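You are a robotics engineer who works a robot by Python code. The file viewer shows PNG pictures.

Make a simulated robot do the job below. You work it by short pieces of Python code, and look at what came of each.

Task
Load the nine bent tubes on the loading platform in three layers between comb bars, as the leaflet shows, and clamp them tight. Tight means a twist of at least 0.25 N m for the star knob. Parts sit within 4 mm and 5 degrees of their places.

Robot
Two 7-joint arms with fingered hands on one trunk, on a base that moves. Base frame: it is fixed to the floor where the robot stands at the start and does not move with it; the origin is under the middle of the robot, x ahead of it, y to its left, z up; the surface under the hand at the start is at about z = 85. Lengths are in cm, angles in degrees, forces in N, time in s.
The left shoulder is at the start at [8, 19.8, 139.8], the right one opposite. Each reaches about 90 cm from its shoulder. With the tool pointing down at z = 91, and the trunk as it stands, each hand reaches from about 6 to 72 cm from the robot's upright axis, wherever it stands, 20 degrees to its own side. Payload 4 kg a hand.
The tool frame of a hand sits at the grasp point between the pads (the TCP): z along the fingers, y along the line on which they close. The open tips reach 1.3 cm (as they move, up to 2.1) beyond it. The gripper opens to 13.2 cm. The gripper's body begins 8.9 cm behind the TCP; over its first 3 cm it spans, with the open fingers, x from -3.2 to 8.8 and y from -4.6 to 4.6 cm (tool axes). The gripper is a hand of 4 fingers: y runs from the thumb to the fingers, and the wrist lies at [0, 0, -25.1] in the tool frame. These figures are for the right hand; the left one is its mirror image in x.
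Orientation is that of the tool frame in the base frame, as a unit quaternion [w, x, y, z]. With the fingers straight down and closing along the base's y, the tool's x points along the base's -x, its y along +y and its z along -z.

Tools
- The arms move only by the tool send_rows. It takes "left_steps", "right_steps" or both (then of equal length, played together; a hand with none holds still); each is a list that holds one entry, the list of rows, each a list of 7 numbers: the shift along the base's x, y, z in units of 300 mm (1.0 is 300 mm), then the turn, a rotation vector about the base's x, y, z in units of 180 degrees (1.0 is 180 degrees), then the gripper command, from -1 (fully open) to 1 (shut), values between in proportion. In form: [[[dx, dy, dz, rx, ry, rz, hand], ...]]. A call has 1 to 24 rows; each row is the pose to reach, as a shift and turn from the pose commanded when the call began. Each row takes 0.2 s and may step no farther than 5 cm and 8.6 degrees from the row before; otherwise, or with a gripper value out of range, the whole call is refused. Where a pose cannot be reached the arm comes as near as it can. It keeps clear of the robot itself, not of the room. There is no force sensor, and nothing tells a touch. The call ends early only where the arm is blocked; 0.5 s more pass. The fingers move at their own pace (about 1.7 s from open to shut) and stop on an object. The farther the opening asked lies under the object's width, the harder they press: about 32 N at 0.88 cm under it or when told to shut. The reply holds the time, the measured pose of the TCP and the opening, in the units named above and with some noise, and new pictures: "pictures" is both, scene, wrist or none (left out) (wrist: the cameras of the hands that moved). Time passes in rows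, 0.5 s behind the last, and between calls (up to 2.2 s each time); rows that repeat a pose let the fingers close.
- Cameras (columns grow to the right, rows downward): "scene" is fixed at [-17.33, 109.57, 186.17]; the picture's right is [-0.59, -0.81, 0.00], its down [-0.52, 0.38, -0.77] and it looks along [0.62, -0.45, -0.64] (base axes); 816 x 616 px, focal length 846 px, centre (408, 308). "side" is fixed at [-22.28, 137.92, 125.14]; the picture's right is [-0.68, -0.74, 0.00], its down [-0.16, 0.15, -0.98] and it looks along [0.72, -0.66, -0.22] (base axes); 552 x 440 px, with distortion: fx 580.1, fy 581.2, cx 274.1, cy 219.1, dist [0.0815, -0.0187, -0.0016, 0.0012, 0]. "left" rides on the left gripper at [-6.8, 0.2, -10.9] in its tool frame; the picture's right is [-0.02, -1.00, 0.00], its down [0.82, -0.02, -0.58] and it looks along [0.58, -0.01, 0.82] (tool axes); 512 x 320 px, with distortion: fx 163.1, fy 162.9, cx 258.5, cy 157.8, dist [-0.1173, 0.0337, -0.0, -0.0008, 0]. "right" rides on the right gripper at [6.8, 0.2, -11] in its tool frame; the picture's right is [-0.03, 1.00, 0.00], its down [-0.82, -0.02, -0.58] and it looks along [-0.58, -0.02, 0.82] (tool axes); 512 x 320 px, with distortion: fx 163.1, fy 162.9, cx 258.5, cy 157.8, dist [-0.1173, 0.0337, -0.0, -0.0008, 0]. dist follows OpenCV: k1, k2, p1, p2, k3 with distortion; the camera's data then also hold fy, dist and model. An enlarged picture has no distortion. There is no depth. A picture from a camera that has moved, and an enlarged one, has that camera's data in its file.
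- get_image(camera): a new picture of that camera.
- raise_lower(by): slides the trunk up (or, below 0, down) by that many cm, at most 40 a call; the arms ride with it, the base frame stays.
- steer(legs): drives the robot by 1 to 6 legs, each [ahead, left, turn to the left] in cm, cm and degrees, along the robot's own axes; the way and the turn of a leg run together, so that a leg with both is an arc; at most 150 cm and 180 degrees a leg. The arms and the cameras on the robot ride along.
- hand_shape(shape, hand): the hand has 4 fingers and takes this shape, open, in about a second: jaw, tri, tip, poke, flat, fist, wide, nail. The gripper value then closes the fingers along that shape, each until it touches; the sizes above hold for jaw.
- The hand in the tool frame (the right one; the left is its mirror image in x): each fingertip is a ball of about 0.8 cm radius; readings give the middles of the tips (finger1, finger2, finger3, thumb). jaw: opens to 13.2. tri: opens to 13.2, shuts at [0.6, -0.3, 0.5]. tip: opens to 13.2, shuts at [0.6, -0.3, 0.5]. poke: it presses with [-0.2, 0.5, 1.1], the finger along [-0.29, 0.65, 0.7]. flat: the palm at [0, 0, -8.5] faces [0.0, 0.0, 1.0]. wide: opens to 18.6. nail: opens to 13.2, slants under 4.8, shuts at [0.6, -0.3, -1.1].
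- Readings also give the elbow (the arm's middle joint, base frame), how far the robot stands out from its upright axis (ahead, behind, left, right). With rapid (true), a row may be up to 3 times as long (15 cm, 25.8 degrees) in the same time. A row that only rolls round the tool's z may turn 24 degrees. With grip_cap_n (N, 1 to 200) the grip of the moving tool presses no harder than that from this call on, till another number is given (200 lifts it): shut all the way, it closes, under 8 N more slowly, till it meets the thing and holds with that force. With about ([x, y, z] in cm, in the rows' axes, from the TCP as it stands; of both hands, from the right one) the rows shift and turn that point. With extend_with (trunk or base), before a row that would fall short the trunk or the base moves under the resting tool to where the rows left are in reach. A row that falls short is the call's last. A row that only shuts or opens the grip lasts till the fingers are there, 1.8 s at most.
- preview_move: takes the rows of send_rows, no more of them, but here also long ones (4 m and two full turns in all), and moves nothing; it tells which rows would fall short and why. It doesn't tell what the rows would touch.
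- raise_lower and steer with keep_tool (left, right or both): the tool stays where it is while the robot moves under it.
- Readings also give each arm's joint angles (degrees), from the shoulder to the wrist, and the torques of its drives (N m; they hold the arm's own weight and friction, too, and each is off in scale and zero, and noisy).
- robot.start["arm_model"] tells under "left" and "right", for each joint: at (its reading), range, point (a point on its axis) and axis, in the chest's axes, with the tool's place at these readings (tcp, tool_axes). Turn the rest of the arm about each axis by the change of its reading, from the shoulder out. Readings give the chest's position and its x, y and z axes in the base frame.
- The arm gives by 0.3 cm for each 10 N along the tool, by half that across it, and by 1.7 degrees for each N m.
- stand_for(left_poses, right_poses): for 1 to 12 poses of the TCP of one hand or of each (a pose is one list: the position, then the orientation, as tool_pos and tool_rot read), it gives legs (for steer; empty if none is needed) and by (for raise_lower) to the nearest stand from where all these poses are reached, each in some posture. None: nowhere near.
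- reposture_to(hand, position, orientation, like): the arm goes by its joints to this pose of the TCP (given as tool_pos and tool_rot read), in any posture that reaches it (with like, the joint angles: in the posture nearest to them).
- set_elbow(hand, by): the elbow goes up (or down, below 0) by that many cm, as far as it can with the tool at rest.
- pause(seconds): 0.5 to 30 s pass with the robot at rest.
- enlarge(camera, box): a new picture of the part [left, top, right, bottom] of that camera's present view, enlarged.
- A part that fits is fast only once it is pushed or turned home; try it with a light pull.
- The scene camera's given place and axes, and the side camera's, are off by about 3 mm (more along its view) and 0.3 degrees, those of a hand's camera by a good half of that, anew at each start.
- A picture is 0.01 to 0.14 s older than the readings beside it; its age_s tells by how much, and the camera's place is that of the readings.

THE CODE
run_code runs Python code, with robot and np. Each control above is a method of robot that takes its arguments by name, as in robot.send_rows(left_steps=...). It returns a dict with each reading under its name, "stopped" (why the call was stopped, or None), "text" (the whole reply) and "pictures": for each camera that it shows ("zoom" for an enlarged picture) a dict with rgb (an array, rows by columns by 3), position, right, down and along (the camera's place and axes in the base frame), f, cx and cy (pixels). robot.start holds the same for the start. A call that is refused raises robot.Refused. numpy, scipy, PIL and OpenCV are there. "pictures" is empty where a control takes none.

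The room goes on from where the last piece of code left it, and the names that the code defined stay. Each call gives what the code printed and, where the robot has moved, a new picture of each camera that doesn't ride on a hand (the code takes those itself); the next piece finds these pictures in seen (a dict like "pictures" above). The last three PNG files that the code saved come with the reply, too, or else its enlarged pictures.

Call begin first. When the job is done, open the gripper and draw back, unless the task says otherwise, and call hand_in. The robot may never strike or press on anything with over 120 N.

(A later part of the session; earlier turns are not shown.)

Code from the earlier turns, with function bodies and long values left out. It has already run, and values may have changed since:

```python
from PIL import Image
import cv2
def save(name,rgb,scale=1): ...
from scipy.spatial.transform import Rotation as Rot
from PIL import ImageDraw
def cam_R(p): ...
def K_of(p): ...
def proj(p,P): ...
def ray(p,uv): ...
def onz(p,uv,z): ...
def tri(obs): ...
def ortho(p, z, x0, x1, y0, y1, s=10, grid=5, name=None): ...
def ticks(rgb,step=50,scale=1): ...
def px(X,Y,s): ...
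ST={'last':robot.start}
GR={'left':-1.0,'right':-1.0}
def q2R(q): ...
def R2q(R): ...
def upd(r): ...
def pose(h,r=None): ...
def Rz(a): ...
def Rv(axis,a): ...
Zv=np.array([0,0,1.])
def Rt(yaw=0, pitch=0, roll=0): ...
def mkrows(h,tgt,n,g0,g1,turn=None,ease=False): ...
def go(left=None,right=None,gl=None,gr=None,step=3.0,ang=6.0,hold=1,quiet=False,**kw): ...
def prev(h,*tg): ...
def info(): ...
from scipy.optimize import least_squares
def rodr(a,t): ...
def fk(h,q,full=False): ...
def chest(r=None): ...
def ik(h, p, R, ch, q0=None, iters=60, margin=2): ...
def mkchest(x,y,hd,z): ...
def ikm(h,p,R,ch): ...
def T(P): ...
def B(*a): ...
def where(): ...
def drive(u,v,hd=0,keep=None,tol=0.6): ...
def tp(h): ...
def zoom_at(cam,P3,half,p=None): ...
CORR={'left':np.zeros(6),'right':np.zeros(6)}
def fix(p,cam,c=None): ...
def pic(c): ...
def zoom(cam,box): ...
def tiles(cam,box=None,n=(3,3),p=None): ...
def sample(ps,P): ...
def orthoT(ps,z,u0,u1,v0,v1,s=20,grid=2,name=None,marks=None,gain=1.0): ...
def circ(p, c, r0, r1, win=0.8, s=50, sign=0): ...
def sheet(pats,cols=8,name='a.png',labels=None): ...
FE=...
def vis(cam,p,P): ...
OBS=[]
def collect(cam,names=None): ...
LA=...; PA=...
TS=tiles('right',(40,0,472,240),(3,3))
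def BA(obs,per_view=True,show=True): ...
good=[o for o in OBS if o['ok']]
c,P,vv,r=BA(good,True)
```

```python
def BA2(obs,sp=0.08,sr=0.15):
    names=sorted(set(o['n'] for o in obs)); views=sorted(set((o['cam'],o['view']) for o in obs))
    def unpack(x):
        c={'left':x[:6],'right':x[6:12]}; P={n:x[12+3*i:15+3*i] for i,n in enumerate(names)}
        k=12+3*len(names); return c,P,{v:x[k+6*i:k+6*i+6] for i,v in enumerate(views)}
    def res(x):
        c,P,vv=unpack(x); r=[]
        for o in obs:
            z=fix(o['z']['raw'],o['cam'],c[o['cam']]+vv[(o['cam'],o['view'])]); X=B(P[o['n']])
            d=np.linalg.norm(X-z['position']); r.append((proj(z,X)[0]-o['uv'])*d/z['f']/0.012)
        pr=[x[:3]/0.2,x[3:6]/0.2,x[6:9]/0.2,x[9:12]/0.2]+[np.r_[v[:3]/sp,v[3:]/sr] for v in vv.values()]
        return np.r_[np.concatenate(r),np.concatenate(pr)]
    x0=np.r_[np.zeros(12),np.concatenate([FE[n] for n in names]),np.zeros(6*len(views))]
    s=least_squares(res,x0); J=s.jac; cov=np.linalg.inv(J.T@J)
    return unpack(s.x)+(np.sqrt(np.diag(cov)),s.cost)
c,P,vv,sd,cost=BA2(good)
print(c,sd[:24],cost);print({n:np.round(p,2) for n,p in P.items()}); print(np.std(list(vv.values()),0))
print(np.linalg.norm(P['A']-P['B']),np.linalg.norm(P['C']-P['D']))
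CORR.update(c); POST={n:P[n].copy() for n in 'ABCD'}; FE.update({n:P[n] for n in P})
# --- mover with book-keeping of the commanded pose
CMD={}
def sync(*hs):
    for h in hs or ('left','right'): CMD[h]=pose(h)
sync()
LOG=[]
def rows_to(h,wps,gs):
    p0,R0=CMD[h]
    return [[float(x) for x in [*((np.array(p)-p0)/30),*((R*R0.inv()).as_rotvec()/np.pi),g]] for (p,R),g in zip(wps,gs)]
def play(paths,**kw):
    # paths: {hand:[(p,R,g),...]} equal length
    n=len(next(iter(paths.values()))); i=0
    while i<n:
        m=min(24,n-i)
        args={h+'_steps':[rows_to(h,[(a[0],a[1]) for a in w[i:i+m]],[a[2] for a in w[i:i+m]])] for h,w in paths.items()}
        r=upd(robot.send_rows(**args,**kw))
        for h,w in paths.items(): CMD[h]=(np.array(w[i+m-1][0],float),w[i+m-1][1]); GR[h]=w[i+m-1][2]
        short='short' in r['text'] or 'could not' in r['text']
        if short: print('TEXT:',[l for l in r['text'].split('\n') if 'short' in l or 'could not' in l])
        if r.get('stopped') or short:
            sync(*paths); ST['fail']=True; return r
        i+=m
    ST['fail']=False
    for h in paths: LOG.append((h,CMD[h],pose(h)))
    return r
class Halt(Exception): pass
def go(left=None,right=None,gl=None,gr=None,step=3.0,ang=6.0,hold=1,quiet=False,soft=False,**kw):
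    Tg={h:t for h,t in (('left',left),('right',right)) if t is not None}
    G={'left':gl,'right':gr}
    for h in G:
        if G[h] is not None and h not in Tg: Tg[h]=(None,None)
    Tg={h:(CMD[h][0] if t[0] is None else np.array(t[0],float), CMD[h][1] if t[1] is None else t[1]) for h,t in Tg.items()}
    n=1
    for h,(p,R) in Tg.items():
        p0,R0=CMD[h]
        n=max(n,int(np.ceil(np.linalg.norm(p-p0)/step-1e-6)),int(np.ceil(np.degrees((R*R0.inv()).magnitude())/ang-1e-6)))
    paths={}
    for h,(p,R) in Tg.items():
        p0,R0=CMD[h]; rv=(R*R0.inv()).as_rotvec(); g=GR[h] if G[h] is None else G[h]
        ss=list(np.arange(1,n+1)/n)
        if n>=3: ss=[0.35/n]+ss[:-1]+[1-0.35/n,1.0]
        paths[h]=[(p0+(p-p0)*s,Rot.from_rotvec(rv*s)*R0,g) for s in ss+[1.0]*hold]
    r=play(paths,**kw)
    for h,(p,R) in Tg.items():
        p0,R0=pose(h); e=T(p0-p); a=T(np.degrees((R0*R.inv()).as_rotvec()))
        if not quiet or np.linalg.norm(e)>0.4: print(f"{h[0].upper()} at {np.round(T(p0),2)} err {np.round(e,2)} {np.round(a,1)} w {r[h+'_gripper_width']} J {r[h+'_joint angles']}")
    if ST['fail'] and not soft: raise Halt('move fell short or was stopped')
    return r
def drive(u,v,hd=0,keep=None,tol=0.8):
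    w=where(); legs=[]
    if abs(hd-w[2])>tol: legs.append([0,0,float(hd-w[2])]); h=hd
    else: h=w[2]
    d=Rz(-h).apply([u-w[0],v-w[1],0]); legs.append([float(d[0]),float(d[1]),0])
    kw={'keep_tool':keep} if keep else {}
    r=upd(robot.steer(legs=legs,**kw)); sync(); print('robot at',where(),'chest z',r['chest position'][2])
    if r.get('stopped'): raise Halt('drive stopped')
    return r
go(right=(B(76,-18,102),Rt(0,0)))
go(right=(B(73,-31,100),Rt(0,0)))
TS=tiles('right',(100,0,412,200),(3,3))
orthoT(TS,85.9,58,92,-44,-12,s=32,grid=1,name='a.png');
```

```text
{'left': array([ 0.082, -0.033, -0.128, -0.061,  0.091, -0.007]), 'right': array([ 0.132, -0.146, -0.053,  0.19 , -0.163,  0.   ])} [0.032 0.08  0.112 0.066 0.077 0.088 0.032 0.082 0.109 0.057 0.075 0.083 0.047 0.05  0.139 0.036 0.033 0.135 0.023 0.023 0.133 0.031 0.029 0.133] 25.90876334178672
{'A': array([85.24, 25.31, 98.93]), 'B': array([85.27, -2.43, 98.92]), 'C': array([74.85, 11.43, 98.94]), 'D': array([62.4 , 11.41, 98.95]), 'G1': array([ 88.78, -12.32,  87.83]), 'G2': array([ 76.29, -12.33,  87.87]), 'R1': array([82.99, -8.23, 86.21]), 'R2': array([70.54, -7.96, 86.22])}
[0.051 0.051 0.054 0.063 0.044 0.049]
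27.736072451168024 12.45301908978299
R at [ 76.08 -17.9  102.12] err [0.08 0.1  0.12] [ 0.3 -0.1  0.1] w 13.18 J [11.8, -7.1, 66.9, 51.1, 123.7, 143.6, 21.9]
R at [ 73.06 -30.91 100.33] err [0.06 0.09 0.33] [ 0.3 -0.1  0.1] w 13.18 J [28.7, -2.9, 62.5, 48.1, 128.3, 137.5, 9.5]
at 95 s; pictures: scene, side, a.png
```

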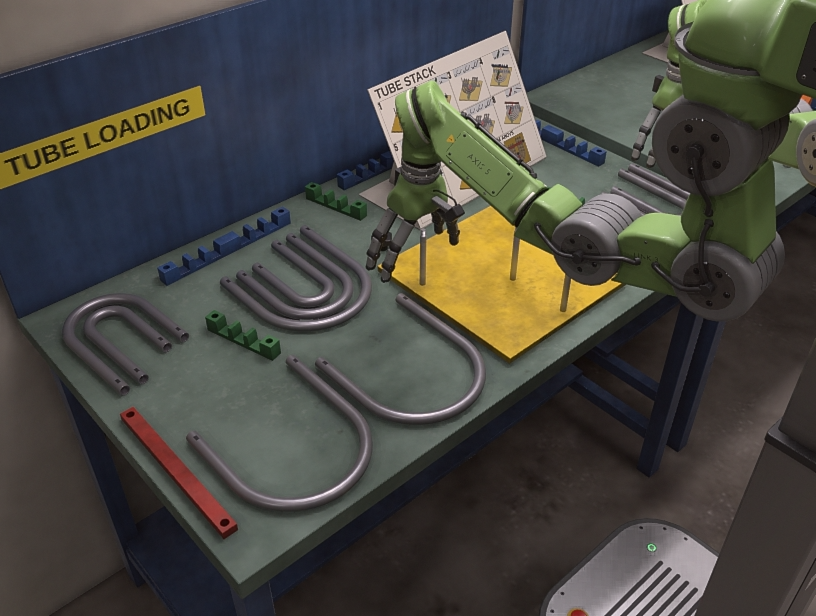

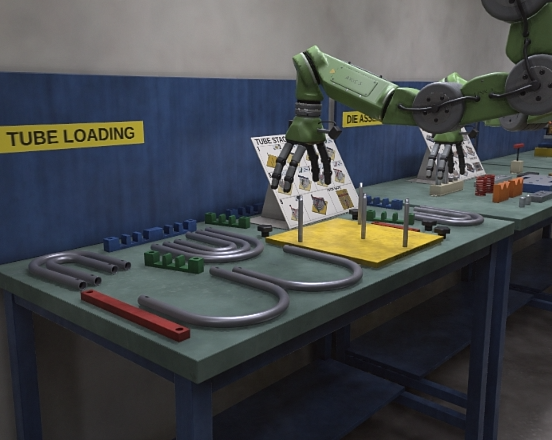

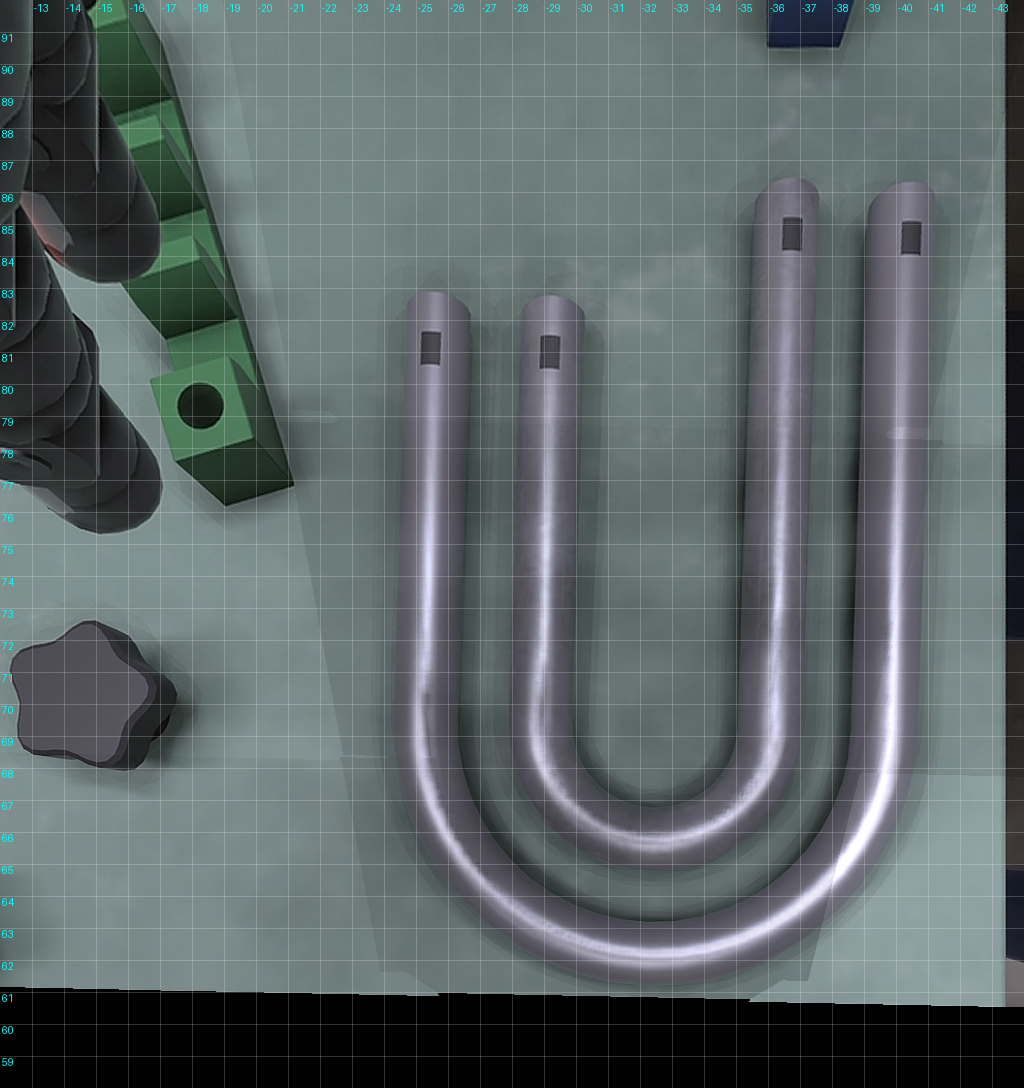

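```python
SH={'left':'jaw','right':'jaw'}; OPEN={'jaw':13.2,'wide':18.6,'tri':13.2,'tip':13.2,'nail':13.2}
def gval(h,w): return float(np.clip(1-2*w/OPEN[SH[h]],-1,1))
def grip(h,w=None,g=None,cap=None,n=2):
    hs=[h] if isinstance(h,str) else list(h)
    kw={'grip_cap_n':cap} if cap else {}
    r=play({k:[(CMD[k][0],CMD[k][1],gval(k,w) if g is None else g)]*n for k in hs},**kw)
    return [r[k+'_gripper_width'] for k in hs]
def shape(h,s):
    r=upd(robot.hand_shape(shape=s,hand=h)); SH[h]=s; GR[h]=-1.0; return r
def planeview(p,origin,ex,ey,w,h,s=30,grid=1):
    # picture of the plane through origin (base frame), right=ex, up=ey; w=(a,b), h=(a,b)
    W=int((w[1]-w[0])*s);H=int((h[1]-h[0])*s)
    a,b=np.meshgrid(w[0]+(np.arange(W)+.5)/s,h[1]-(np.arange(H)+.5)/s)
    im=sample(p,np.asarray(origin)+a[...,None]*np.asarray(ex)+b[...,None]*np.asarray(ey))
    if grid:
        I=Image.fromarray(im);d=ImageDraw.Draw(I,'RGBA')
        for x in np.arange(np.ceil(w[0]/grid)*grid,w[1],grid): d.line([((x-w[0])*s,0),((x-w[0])*s,H)],fill=(255,255,255,45));d.text(((x-w[0])*s+1,1),f'{x:g}',fill=(0,255,255,255))
        for y in np.arange(np.ceil(h[0]/grid)*grid,h[1],grid): d.line([(0,(h[1]-y)*s),(W,(h[1]-y)*s)],fill=(255,255,255,45));d.text((1,(h[1]-y)*s),f'{y:g}',fill=(0,255,255,255))
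        im=np.array(I)
    return im
go(left=(B(74,46,98),Rt(-228)))
ims=[]
for sh,w in (('jaw',2.4),('jaw',9.2),('wide',16.4),('wide',18.6)):
    if SH['left']!=sh: shape('left',sh)
    print(sh,w,grip('left',w),ST['last']['left_fingertips'])
    p,R=pose('left'); z=zoom_at('side',p+[0,0,6],70)
    ims.append(planeview(z,p,R.apply([0,1,0]),Zv,(-12,12),(-3,15),s=28,grid=1))
save('a.png',np.vstack([np.hstack(ims[:2]),np.hstack(ims[2:])]))
for w in (17.5,15,12,9.2,2.4): print(w,grip('left',w),ST['last']['left_fingertips'])
shape('left','jaw');
```

```text
L at [74.16 46.16 98.07] err [0.16 0.16 0.07] [-0.2  0.1  0.1] w 13.17 J [20.7, -5.5, 59.6, 52.4, 51.0, -135.7, -108.0]
jaw 2.4 [2.01] [[-1.81, 1.19, 0.33], [1.8, 1.2, 0.31], [1.8, -1.19, 0.19], [-1.74, -1.59, 0.35]]
jaw 9.2 [9.25] [[-1.8, 5.43, 0.54], [1.76, 5.34, 0.6], [1.81, -5.39, 0.65], [-1.81, -5.42, 0.56]]
wide 16.4 [16.37] [[-1.82, 8.77, -0.38], [1.84, 8.77, -0.47], [1.8, -8.8, -0.34], [-1.77, -8.88, -0.58]]
wide 18.6 [18.6] [[-1.81, 10.2, -1.3], [1.83, 10.21, -1.3], [1.77, -10.24, -1.28], [-1.76, -10.1, -1.4]]
17.5 [17.61] [[-1.8, 9.57, -0.93], [1.77, 9.57, -0.93], [1.79, -9.57, -0.98], [-1.82, -9.58, -0.89]]
15 [14.7] [[-1.72, 8.07, 0.06], [1.82, 8.05, 0.14], [1.77, -8.07, 0.11], [-1.85, -8.18, 0.02]]
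12 [11.42] [[-1.8, 6.5, 0.58], [1.79, 6.51, 0.61], [1.76, -6.48, 0.58], [-1.76, -6.68, 0.59]]
9.2 [8.98] [[-1.82, 5.34, 0.66], [1.78, 5.31, 0.57], [1.79, -5.33, 0.62], [-1.79, -5.33, 0.47]]
2.4 [2.31] [[-1.78, 1.94, 0.53], [1.87, 1.9, 0.51], [1.85, -1.88, 0.49], [-1.77, -1.94, 0.48]]
at 113 s; pictures: scene, side, a.png
```

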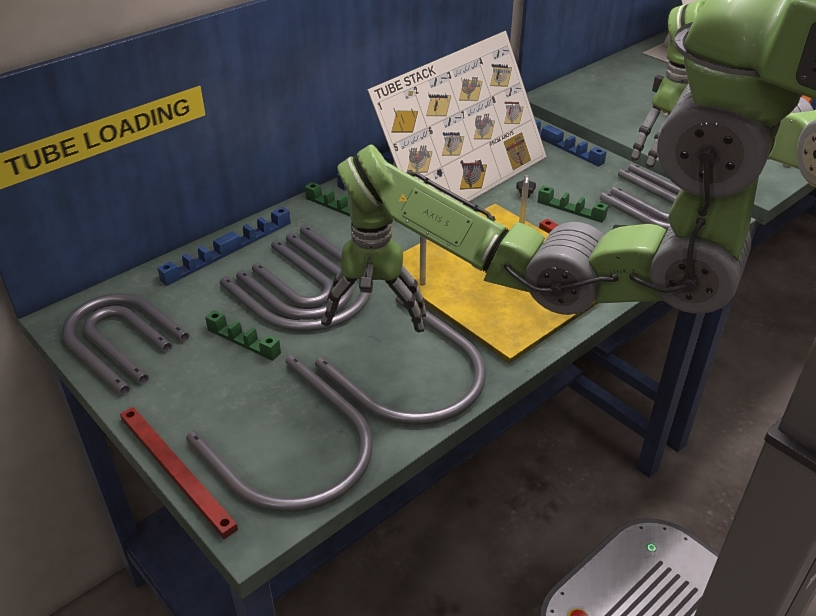

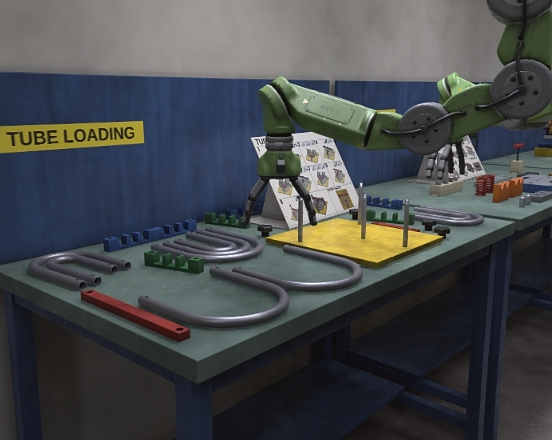

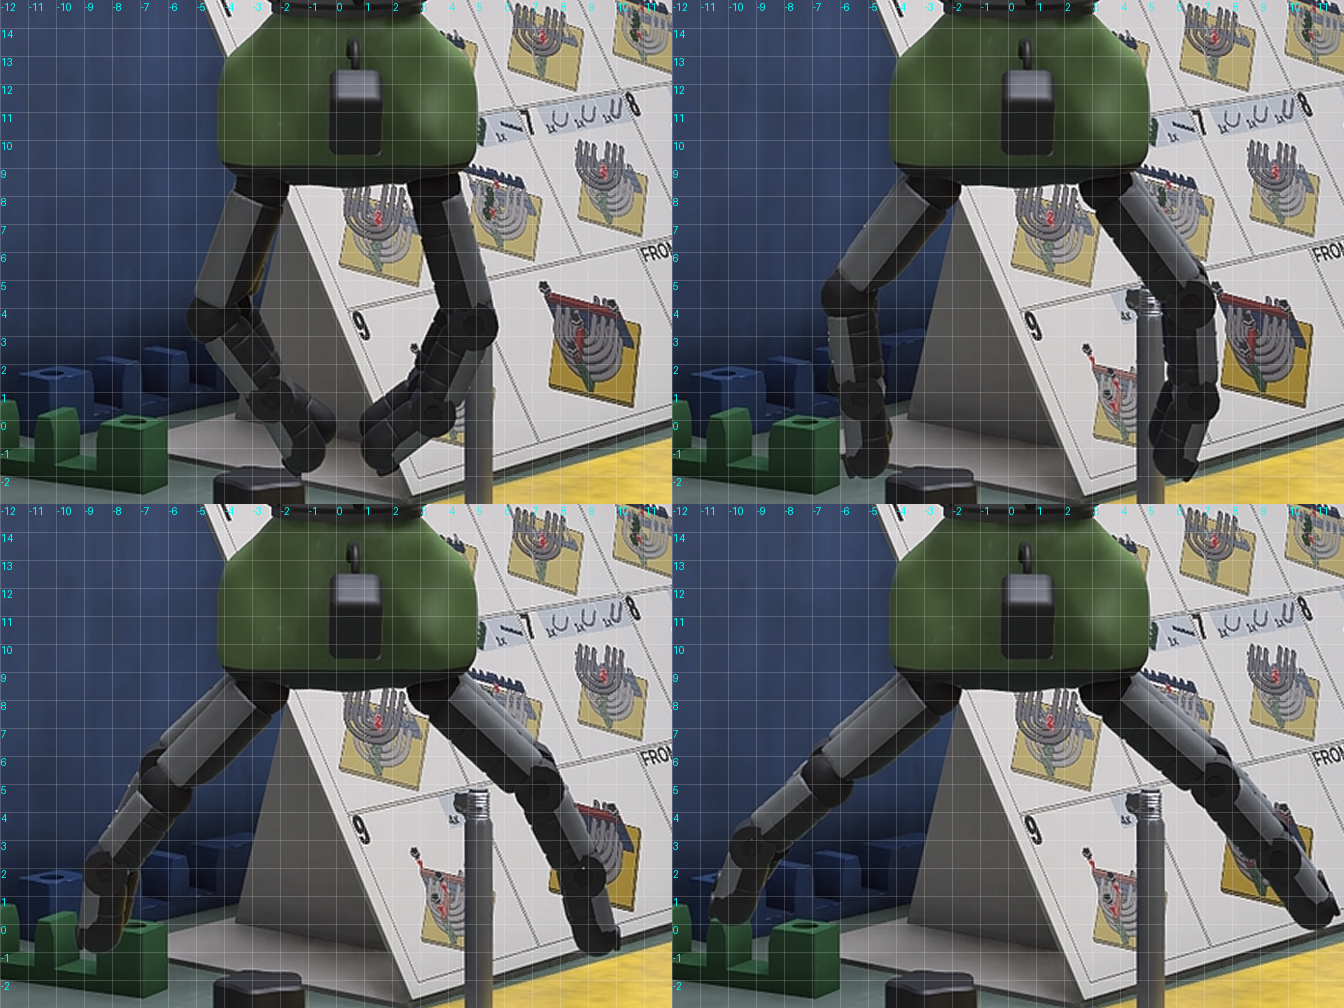

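```python
ZT=84.87   # bench top
def holes(cam,gs,win=1.0,r=(0.62,0.72),half=42):
    p=pic(cam); out=[];pats=[]
    for g in gs:
        z=zoom_at(cam,B(g),half,p); c,rr,sc,pat=circ(z,g,*r,win=win,s=40); out.append(c);pats.append(pat)
        print('  circle',np.round(c,2),f'r {rr:.2f} sc {sc:.2f}')
    return np.array(out),pats
def axis_of(h2):
    d=h2[1]-h2[0]; return h2.mean(0),np.degrees(np.arctan2(d[1],d[0])),np.linalg.norm(d[:2])
go(left=(B(72,46,104),Rt(-180)),quiet=True)
go(right=(B(82,-18,98),Rt(16)),gr=gval('right',5.5))
H,pats=holes('right',[[78.3,-19.4,87.87],[90.1,-15.9,87.87]])
c,a,L=axis_of(H); print(c,a,L)
go(right=(B(c[0],c[1],92),Rt(a)))
H,p2=holes('right',H)
c,a,L=axis_of(H); print(c,a,L)
sheet(pats+p2,4,'a.png'); save('b.png',pic('right')['rgb'],2)
```

```text
R at [ 82.02 -17.84  98.37] err [0.02 0.16 0.37] [-0.1 -0.   0. ] w 5.49 J [10.3, 9.8, 51.3, 42.3, 133.4, 129.5, 17.2]
  circle [ 78.32 -19.27  87.87] r 0.67 sc 1.26
  circle [ 90.22 -15.7   87.87] r 0.66 sc 1.51
[ 84.268 -17.486  87.87 ] 16.694760543233265 12.418997136974742
R at [ 84.32 -17.3   92.14] err [0.05 0.18 0.14] [ 0.3  0.1 -0.1] w 5.54 J [9.5, 19.3, 35.8, 38.8, 142.2, 115.0, 26.0]
  circle [ 78.27 -19.37  87.87] r 0.67 sc 1.34
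  circle [ 90.28 -15.79  87.87] r 0.67 sc 1.47
[ 84.273 -17.578  87.87 ] 16.62585256877136 12.528976643090735
at 119 s; pictures: scene, side, a.png, b.png
```

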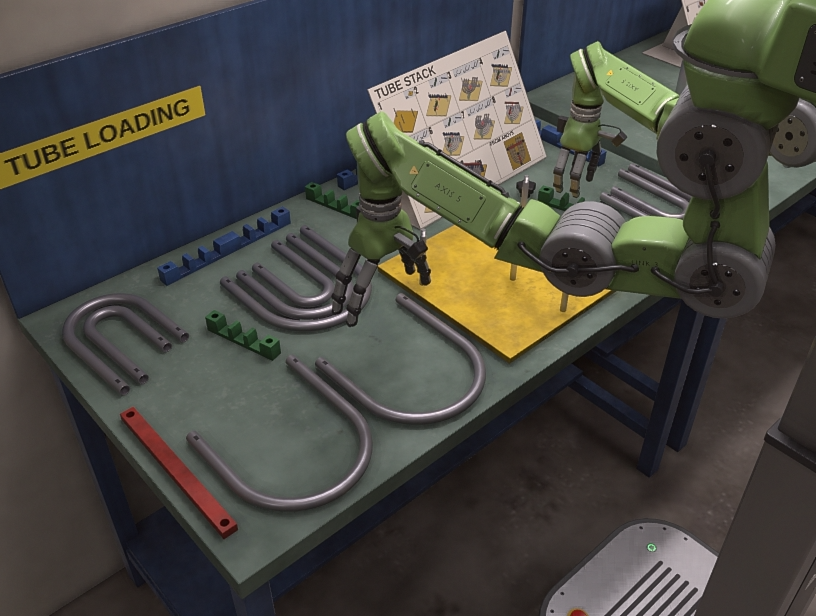

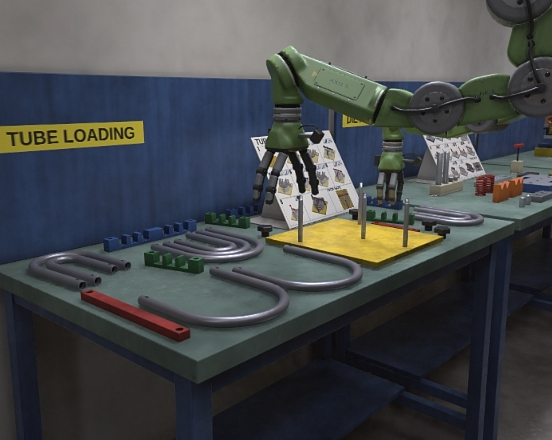

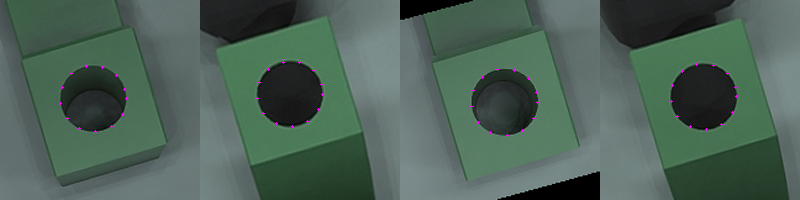

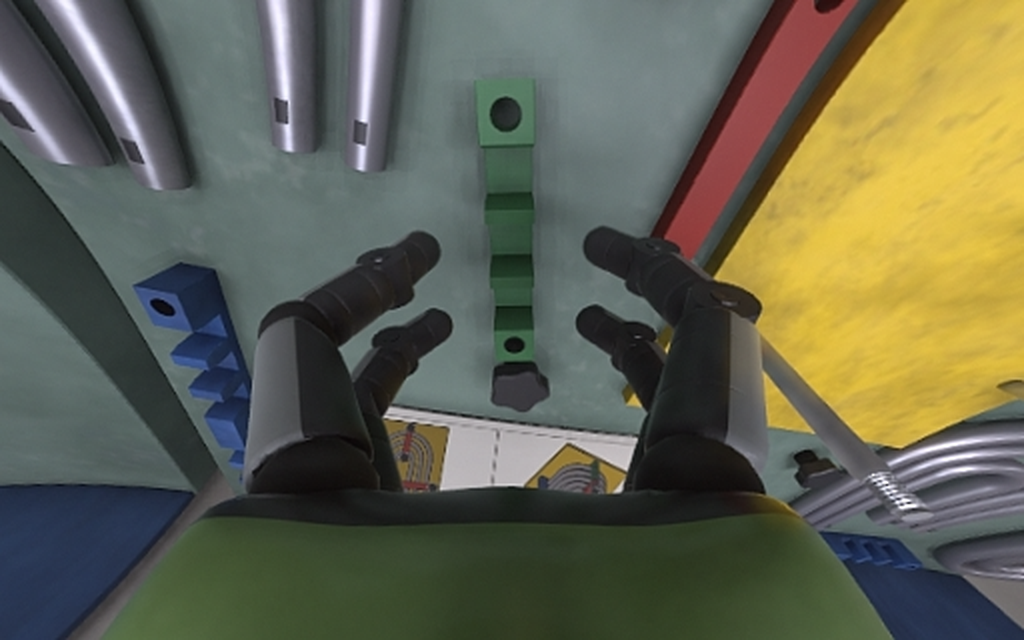

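```python
SYNC_AT={'left':0,'right':0}
def sync(*hs):
    for h in hs or ('left','right'): CMD[h]=pose(h); SYNC_AT[h]=len(LOG)
def rebias(h,n=6):
    L=[l for l in LOG[SYNC_AT[h]:] if l[0]==h][-n:]
    if not L: return
    e=np.mean([l[2][0]-l[1][0] for l in L],0); a=np.mean([(l[2][1]*l[1][1].inv()).as_rotvec() for l in L],0)
    k=len(L)/(len(L)+1.); e*=k; a*=k
    CMD[h]=(CMD[h][0]+e,Rot.from_rotvec(a)*CMD[h][1]); SYNC_AT[h]=len(LOG); print('rebias',h,np.round(T(e),2),np.round(np.degrees(a),2))
MS={'left':[],'right':[]}
def mount_sample(h):
    p=robot.get_image(camera=h)['pictures'][h]; t,R=pose(h)
    MS[h].append((R.inv().apply(p['position']-t),R.inv()*Rot.from_matrix(cam_R(p).T)))
def mount(h):
    return np.mean([m[0] for m in MS[h]],0),Rot.concatenate([m[1] for m in MS[h]]).mean()
for h in MS: mount_sample(h)
rebias('right')
def atpose(p,h,ps):
    # the same picture, as if the tool stood exactly at pose ps
    raw=dict(p.get('raw',p)); t,Rm=mount(h)
    raw['position']=ps[0]+ps[1].apply(t); M=(ps[1]*Rm).as_matrix().T
    raw['right'],raw['down'],raw['along']=M
    return fix(raw,h)
go(right=(B(c[0],c[1],ZT+2.5),Rt(a)),step=1.5); mount_sample('right')
H,p2=holes('right',H); print(axis_of(H))
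print(grip('right',g=1,cap=20), ST['last']['right_fingertips']); mount_sample('right')
go(right=(CMD['right'][0]+[0,0,5],None),step=1.2); mount_sample('right')
print(ST['last']['right_fingertips'],[m[0] for m in MS['right']])
H2,p3=holes('right',H+[0,0,5]); print(axis_of(H2))
sheet(p2+p3,4,'a.png'); save('b.png',pic('right')['rgb'],2)
```

```text
rebias right [0.04 0.11 0.19] [ 0.18 -0.01  0.03]
R at [ 84.23 -17.59  87.49] err [-0.04 -0.01  0.12] [0.1 0.  0.1] w 5.54 J [9.6, 23.7, 26.7, 35.3, 147.8, 103.3, 31.7]
  circle [ 78.25 -19.27  87.87] r 0.67 sc 1.30
  circle [ 90.28 -15.68  87.87] r 0.67 sc 1.48
(array([ 84.264, -17.476,  87.87 ]), np.float64(16.64368227140591), np.float64(12.548621368249103))
[2.13] [[1.76, 1.7, 0.51], [-1.77, 1.67, 0.54], [-1.8, -1.66, 0.39], [1.9, -1.68, 0.3]]
R at [ 84.2  -17.5   92.37] err [-0.07  0.07  0.  ] [ 0.  -0.1  0.1] w 2.13 J [9.6, 19.2, 35.9, 38.6, 142.2, 114.4, 26.2]
[[1.76, 1.7, 0.51], [-1.77, 1.67, 0.54], [-1.8, -1.66, 0.39], [1.9, -1.68, 0.3]] [array([  6.949,   0.05 , -11.174]), array([  6.827,   0.121, -10.902]), array([  6.819,   0.1  , -10.903]), array([  6.823,   0.037, -11.043])]
  circle [ 78.33 -19.45  92.87] r 0.68 sc 0.80
  circle [ 90.57 -15.8   92.87] r 0.69 sc 1.68
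(array([ 84.451, -17.624,  92.87 ]), np.float64(16.605072652431925), np.float64(12.775053427178534))
at 125 s; pictures: scene, side, a.png, b.png
```

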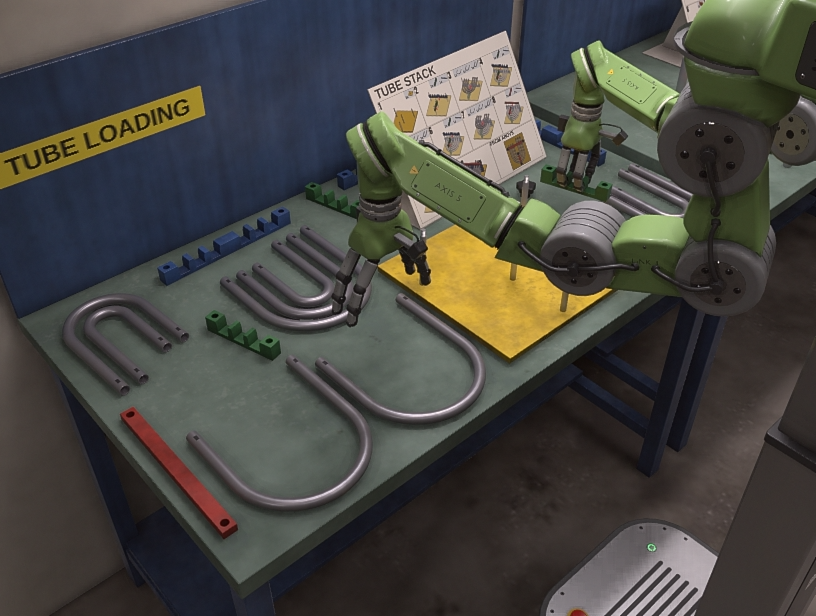

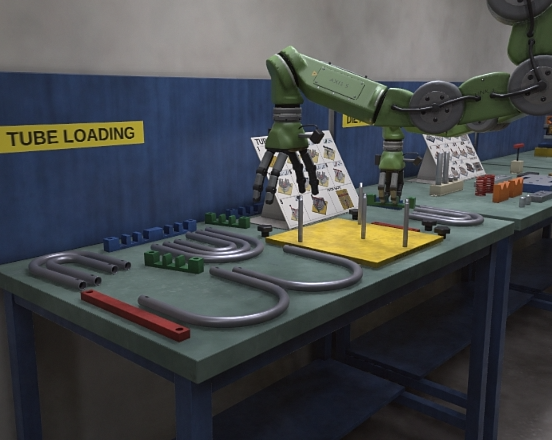

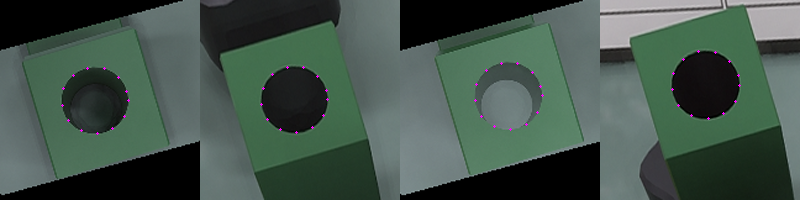

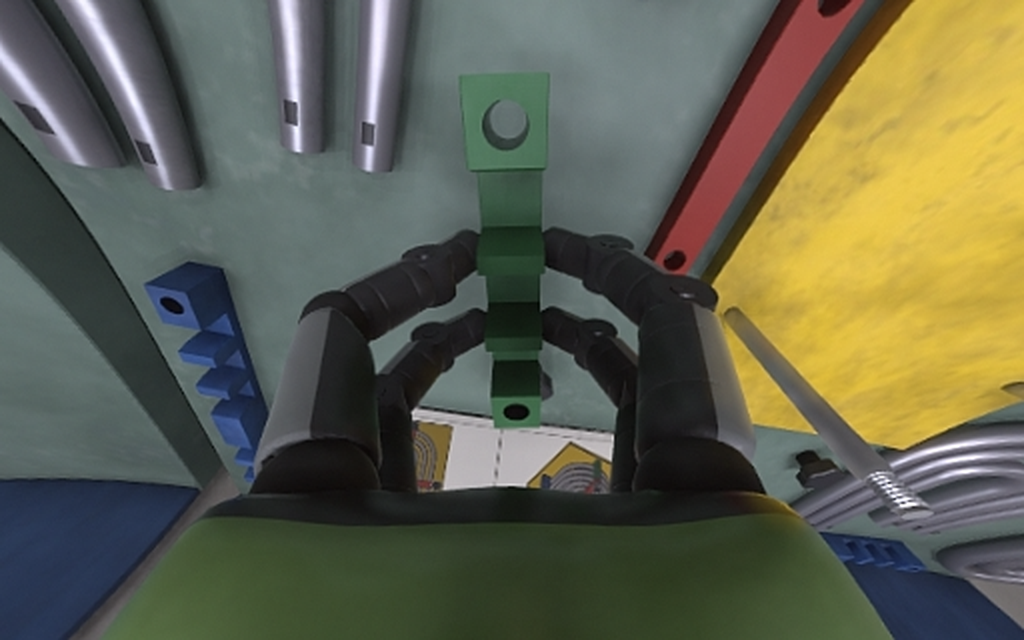

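```python
MT={'left':-1,'right':-1}
def pic(c):
    p=robot.get_image(camera=c)['pictures'][c]
    if c in MS and MT[c]!=ST['last']['time_s']:
        MT[c]=ST['last']['time_s']; t,R=pose(c); MS[c].append((R.inv().apply(p['position']-t),R.inv()*Rot.from_matrix(cam_R(p).T)))
    return fix(p,c)
NOM={'left':np.array([-6.8,0.2,-10.9]),'right':np.array([6.8,0.2,-11.0])}
MFIX={}
def mount(h):
    if h in MFIX: return MFIX[h]
    return np.mean([m[0] for m in MS[h]]+[NOM[h]]*4,0),Rot.concatenate([m[1] for m in MS[h]]).mean()
def cpic(h): return atpose(pic(h),h,CMD[h])
def czoom(h,Pt,half=42,p=None):
    p=p or cpic(h); return atpose(zoom_at(h,B(Pt),half,p),h,CMD[h])
def to_tool(h,Pt): return CMD[h][1].inv().apply(B(Pt)-CMD[h][0])
def from_tool(h,x,ps=None):
    ps=ps or CMD[h]; return T(ps[0]+ps[1].apply(x))
def inhand(h,L=12.45,zt=-0.5,hh=3.0,xn=None):
    s=1 if h=='right' else -1
    p=cpic(h); xn=L/2 if xn is None else xn
    n=from_tool(h,[s*xn,0,zt]); f=from_tool(h,[s*(xn-L),0,zt])
    zn=czoom(h,n,p=p); zf=czoom(h,f,p=p)
    nt,rn,s1,p1=circ(zn,n,0.62,0.74,win=0.5,s=60)
    nb,rb,s2,p2=circ(zn,nt-[0,0,hh],0.62,0.74,win=0.4,s=60)
    ft,rf,s3,p3=circ(zf,f,0.62,0.74,win=0.7,s=60)
    # slide the far hole along its ray till the spacing is L
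    o=T(p['position']); ks=np.linspace(0.9,1.1,401); k=ks[np.argmin([abs(np.linalg.norm(o+(ft-o)*k-nt)-L) for k in ks])]
    ft=o+(ft-o)*k
    out=dict(nt=to_tool(h,nt),nb=to_tool(h,nb),ft=to_tool(h,ft))
    print({k:np.round(v,2) for k,v in out.items()},'r',np.round([rn,rb,rf*k],3),'sc',np.round([s1,s2,s3],2))
    return out,[p1,p2,p3]
IH,pats=inhand('right',zt=-0.55); sheet(pats,3,'a.png')
print(mount('right')[0])
```

```text
{'nt': array([ 6.19, -0.07, -0.55]), 'nb': array([ 6.19, -0.06,  2.45]), 'ft': array([-6.26, -0.09, -0.7 ])} r [0.674 0.657 0.669] sc [0.81 0.85 1.73]
[  6.827   0.127 -11.007]
at 125 s; pictures: a.png
```

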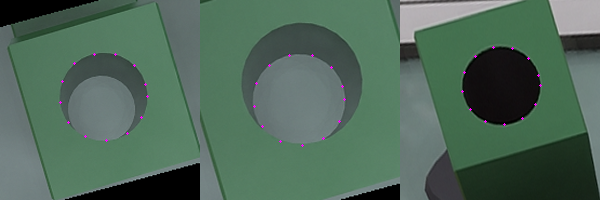

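```python
def see_posts(h,names,win=0.5):
    p=cpic(h); out={};pats=[]
    for n in names:
        g=POST[n]; z=czoom(h,g,p=p); c,r,sc,pat=circ(z,g,0.38,0.42,win=win,s=60); out[n]=c; pats.append(pat)
        print('  post',n,np.round(c,2),'d',np.round(c-g,2)[:2],f'r {r:.3f} sc {sc:.2f}')
    return out,pats
go(right=(CMD['right'][0]*[1,1,0]+[0,0,103.5],None))
go(right=(B(68.6,8.4,103.5),Rt(0)))
go(right=(B(68.6,8.4,102.2),Rt(0)))
PS,pats=see_posts('right','DC')
IH,p2=inhand('right',zt=-0.55)
sheet(pats+p2,5,'a.png'); save('b.png',pic('right')['rgb'],2)
```

```text
R at [ 84.33 -17.53 103.58] err [0.06 0.05 0.08] [ 0.1 -0.1  0.1] w 2.13 J [9.5, 16.7, 53.2, 37.1, 129.0, 136.1, 13.1]
R at [ 68.72   8.44 103.86] err [0.12 0.04 0.36] [-0.  -0.2 -0. ] w 2.13 J [-25.8, -17.7, 71.4, 60.8, 117.0, 151.3, 53.1]
R at [ 68.63   8.38 102.31] err [ 0.03 -0.02  0.11] [-0.  -0.1 -0. ] w 2.13 J [-25.8, -17.1, 67.6, 62.7, 119.1, 148.8, 55.2]
  post D [62.43 11.38 98.95] d [ 0.03 -0.03] r 0.394 sc 1.63
  post C [74.77 11.38 98.94] d [-0.09 -0.05] r 0.388 sc 0.79
{'nt': array([ 6.19, -0.07, -0.55]), 'nb': array([ 6.18, -0.06,  2.45]), 'ft': array([-6.26, -0.08, -0.71])} r [0.675 0.658 0.668] sc [1.01 1.09 1.88]
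at 131 s; pictures: scene, side, a.png, b.png
```

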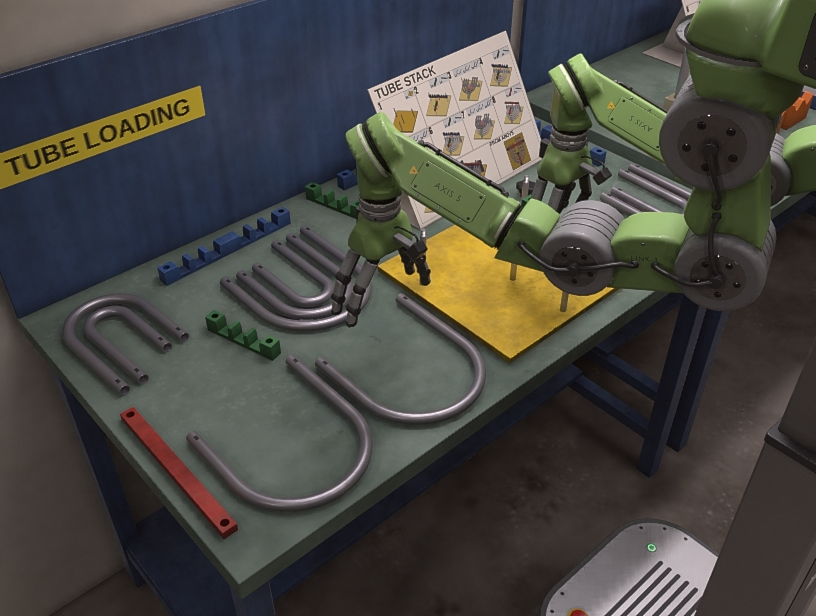

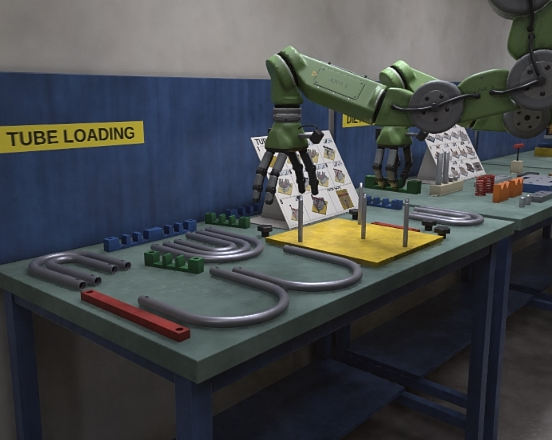

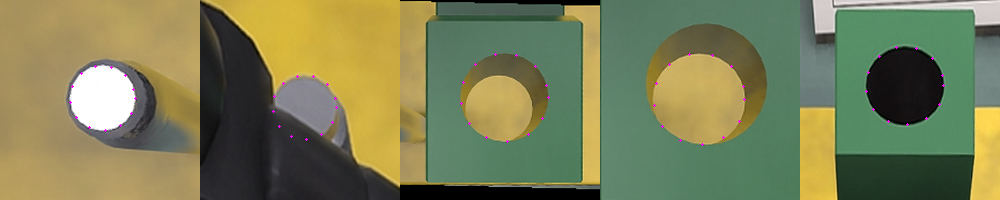

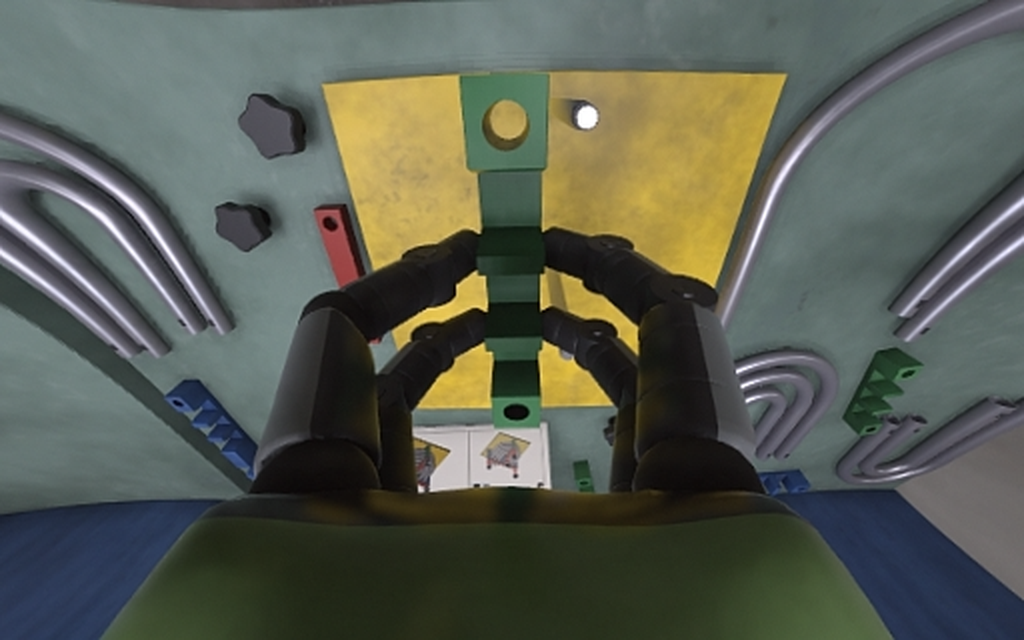

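```python
go(right=(B(68.61,11.44,102.2),Rt(0.1)),step=1.5)
PS,pats=see_posts('right','D')
nb=from_tool('right',IH['nb']); d=PS['D']-nb; print('hole',nb,'d',d)
tq0=np.array(ST['last']['right_joint torques'])
if np.linalg.norm(d[:2])<0.15:
    go(right=(CMD['right'][0]+B(d[0],d[1],-1.4),None),step=0.4); print(np.array(ST['last']['right_joint torques'])-tq0)
    IH2,p2=inhand('right',zt=-0.55); pats+=p2
    go(right=(CMD['right'][0]+B(0,0,-1.4),None),step=0.4); print(np.array(ST['last']['right_joint torques'])-tq0)
    IH2,p2=inhand('right',zt=-0.55); pats+=p2
sheet(pats,7,'a.png'); save('b.png',zoom_at('side',B(68.6,11.4,98),45)['rgb'],1.5)
```

```text
R at [ 68.7   11.71 102.44] err [0.09 0.27 0.24] [-0.1 -0.2 -0.1] w 2.13 J [-29.7, -12.6, 64.5, 61.3, 119.1, 148.7, 59.2]
  post D [62.41 11.22 98.95] d [ 0.01 -0.19] r 0.390 sc 1.50
hole [62.432 11.369 99.75 ] d [-0.02  -0.15  -0.797]
at 132 s; pictures: scene, side, a.png, b.png
```

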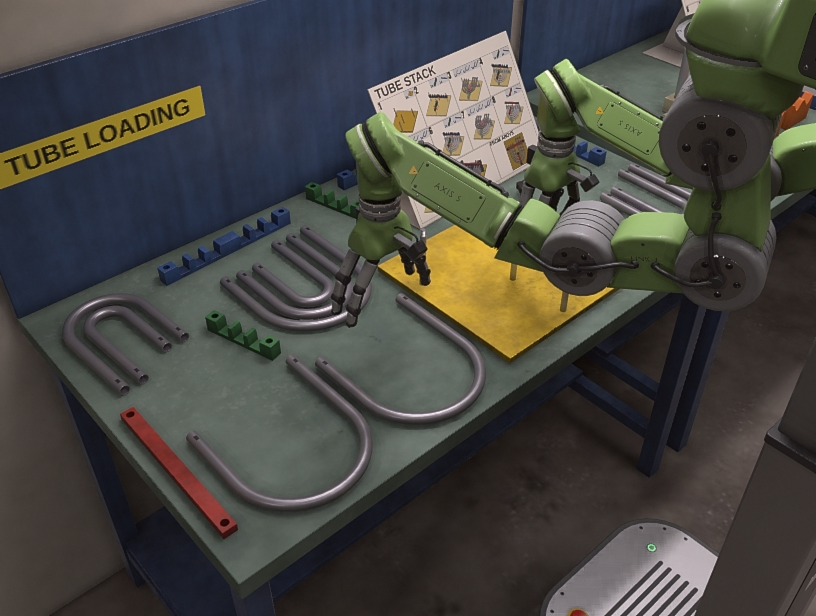

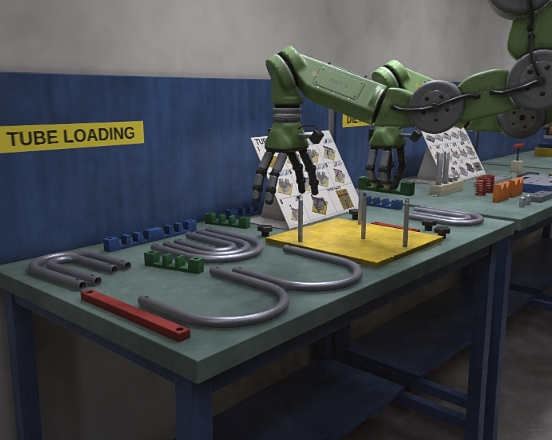

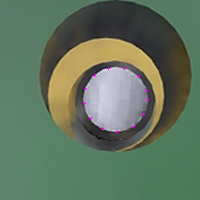

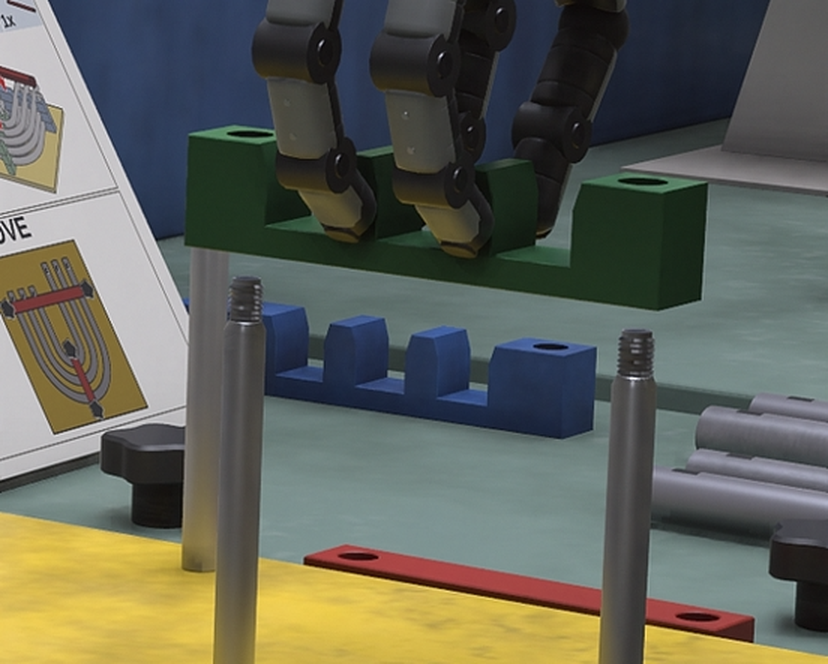

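```python
def servo_hole(h,post,IH,tol=0.06,n=5):
    for i in range(n):
        PS,pats=see_posts(h,post)
        d=PS[post]-from_tool(h,IH['nb']); print('  off',np.round(d,2))
        if np.linalg.norm(d[:2])<tol: return True,pats
        go(**{h:(CMD[h][0]+B(d[0]*0.8,d[1]*0.8,0),None)},quiet=True,hold=2)
    return False,pats
def tq(h): return np.array(ST['last'][h+'_joint torques'])
ok,pats=servo_hole('right','D',IH)
tq0=tq('right')
if ok:
    for dz in (-1.4,-1.4):
        go(right=(CMD['right'][0]+B(0,0,dz),None),step=0.4); print(tq('right')-tq0)
        IH2,p2=inhand('right',zt=-0.55); pats+=p2
sheet(pats,7,'a.png'); save('b.png',zoom_at('side',B(68.6,11.4,98),45)['rgb'],1.5)
```

```text
post D [62.41 11.22 98.95] d [ 0.01 -0.19] r 0.390 sc 1.51
  off [-0.02 -0.15 -0.8 ]
  post D [62.44 11.19 98.95] d [ 0.04 -0.22] r 0.392 sc 1.48
  off [ 0.02 -0.06 -0.8 ]
  post D [62.43 11.19 98.95] d [ 0.03 -0.22] r 0.393 sc 1.52
  off [-0.   -0.01 -0.8 ]
R at [ 68.66  11.34 101.01] err [0.05 0.06 0.21] [-0.  -0.1 -0.1] w 2.13 J [-29.4, -12.1, 61.1, 63.0, 121.4, 145.9, 61.2]
[-0.01 -0.23  0.02  0.66  0.1  -0.09  0.04]
{'nt': array([ 6.2 , -0.08, -0.55]), 'nb': array([ 6.19, -0.12,  2.45]), 'ft': array([-6.25, -0.09, -0.67])} r [0.673 0.625 0.668] sc [1.05 1.15 1.79]
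R at [68.77 11.38 99.56] err [0.15 0.1  0.16] [-0.  -0.2 -0.1] w 2.13 J [-29.4, -11.3, 57.9, 64.2, 123.6, 143.2, 63.3]
[ 0.1  -0.63 -0.13  0.49 -0.02 -0.12  0.03]
{'nt': array([ 6.18, -0.11, -0.55]), 'nb': array([ 6.22, -0.03,  2.45]), 'ft': array([-6.27, -0.08, -0.65])} r [0.648 0.62  0.669] sc [0.8  1.1  1.62]
at 137 s; pictures: scene, side, a.png, b.png
```

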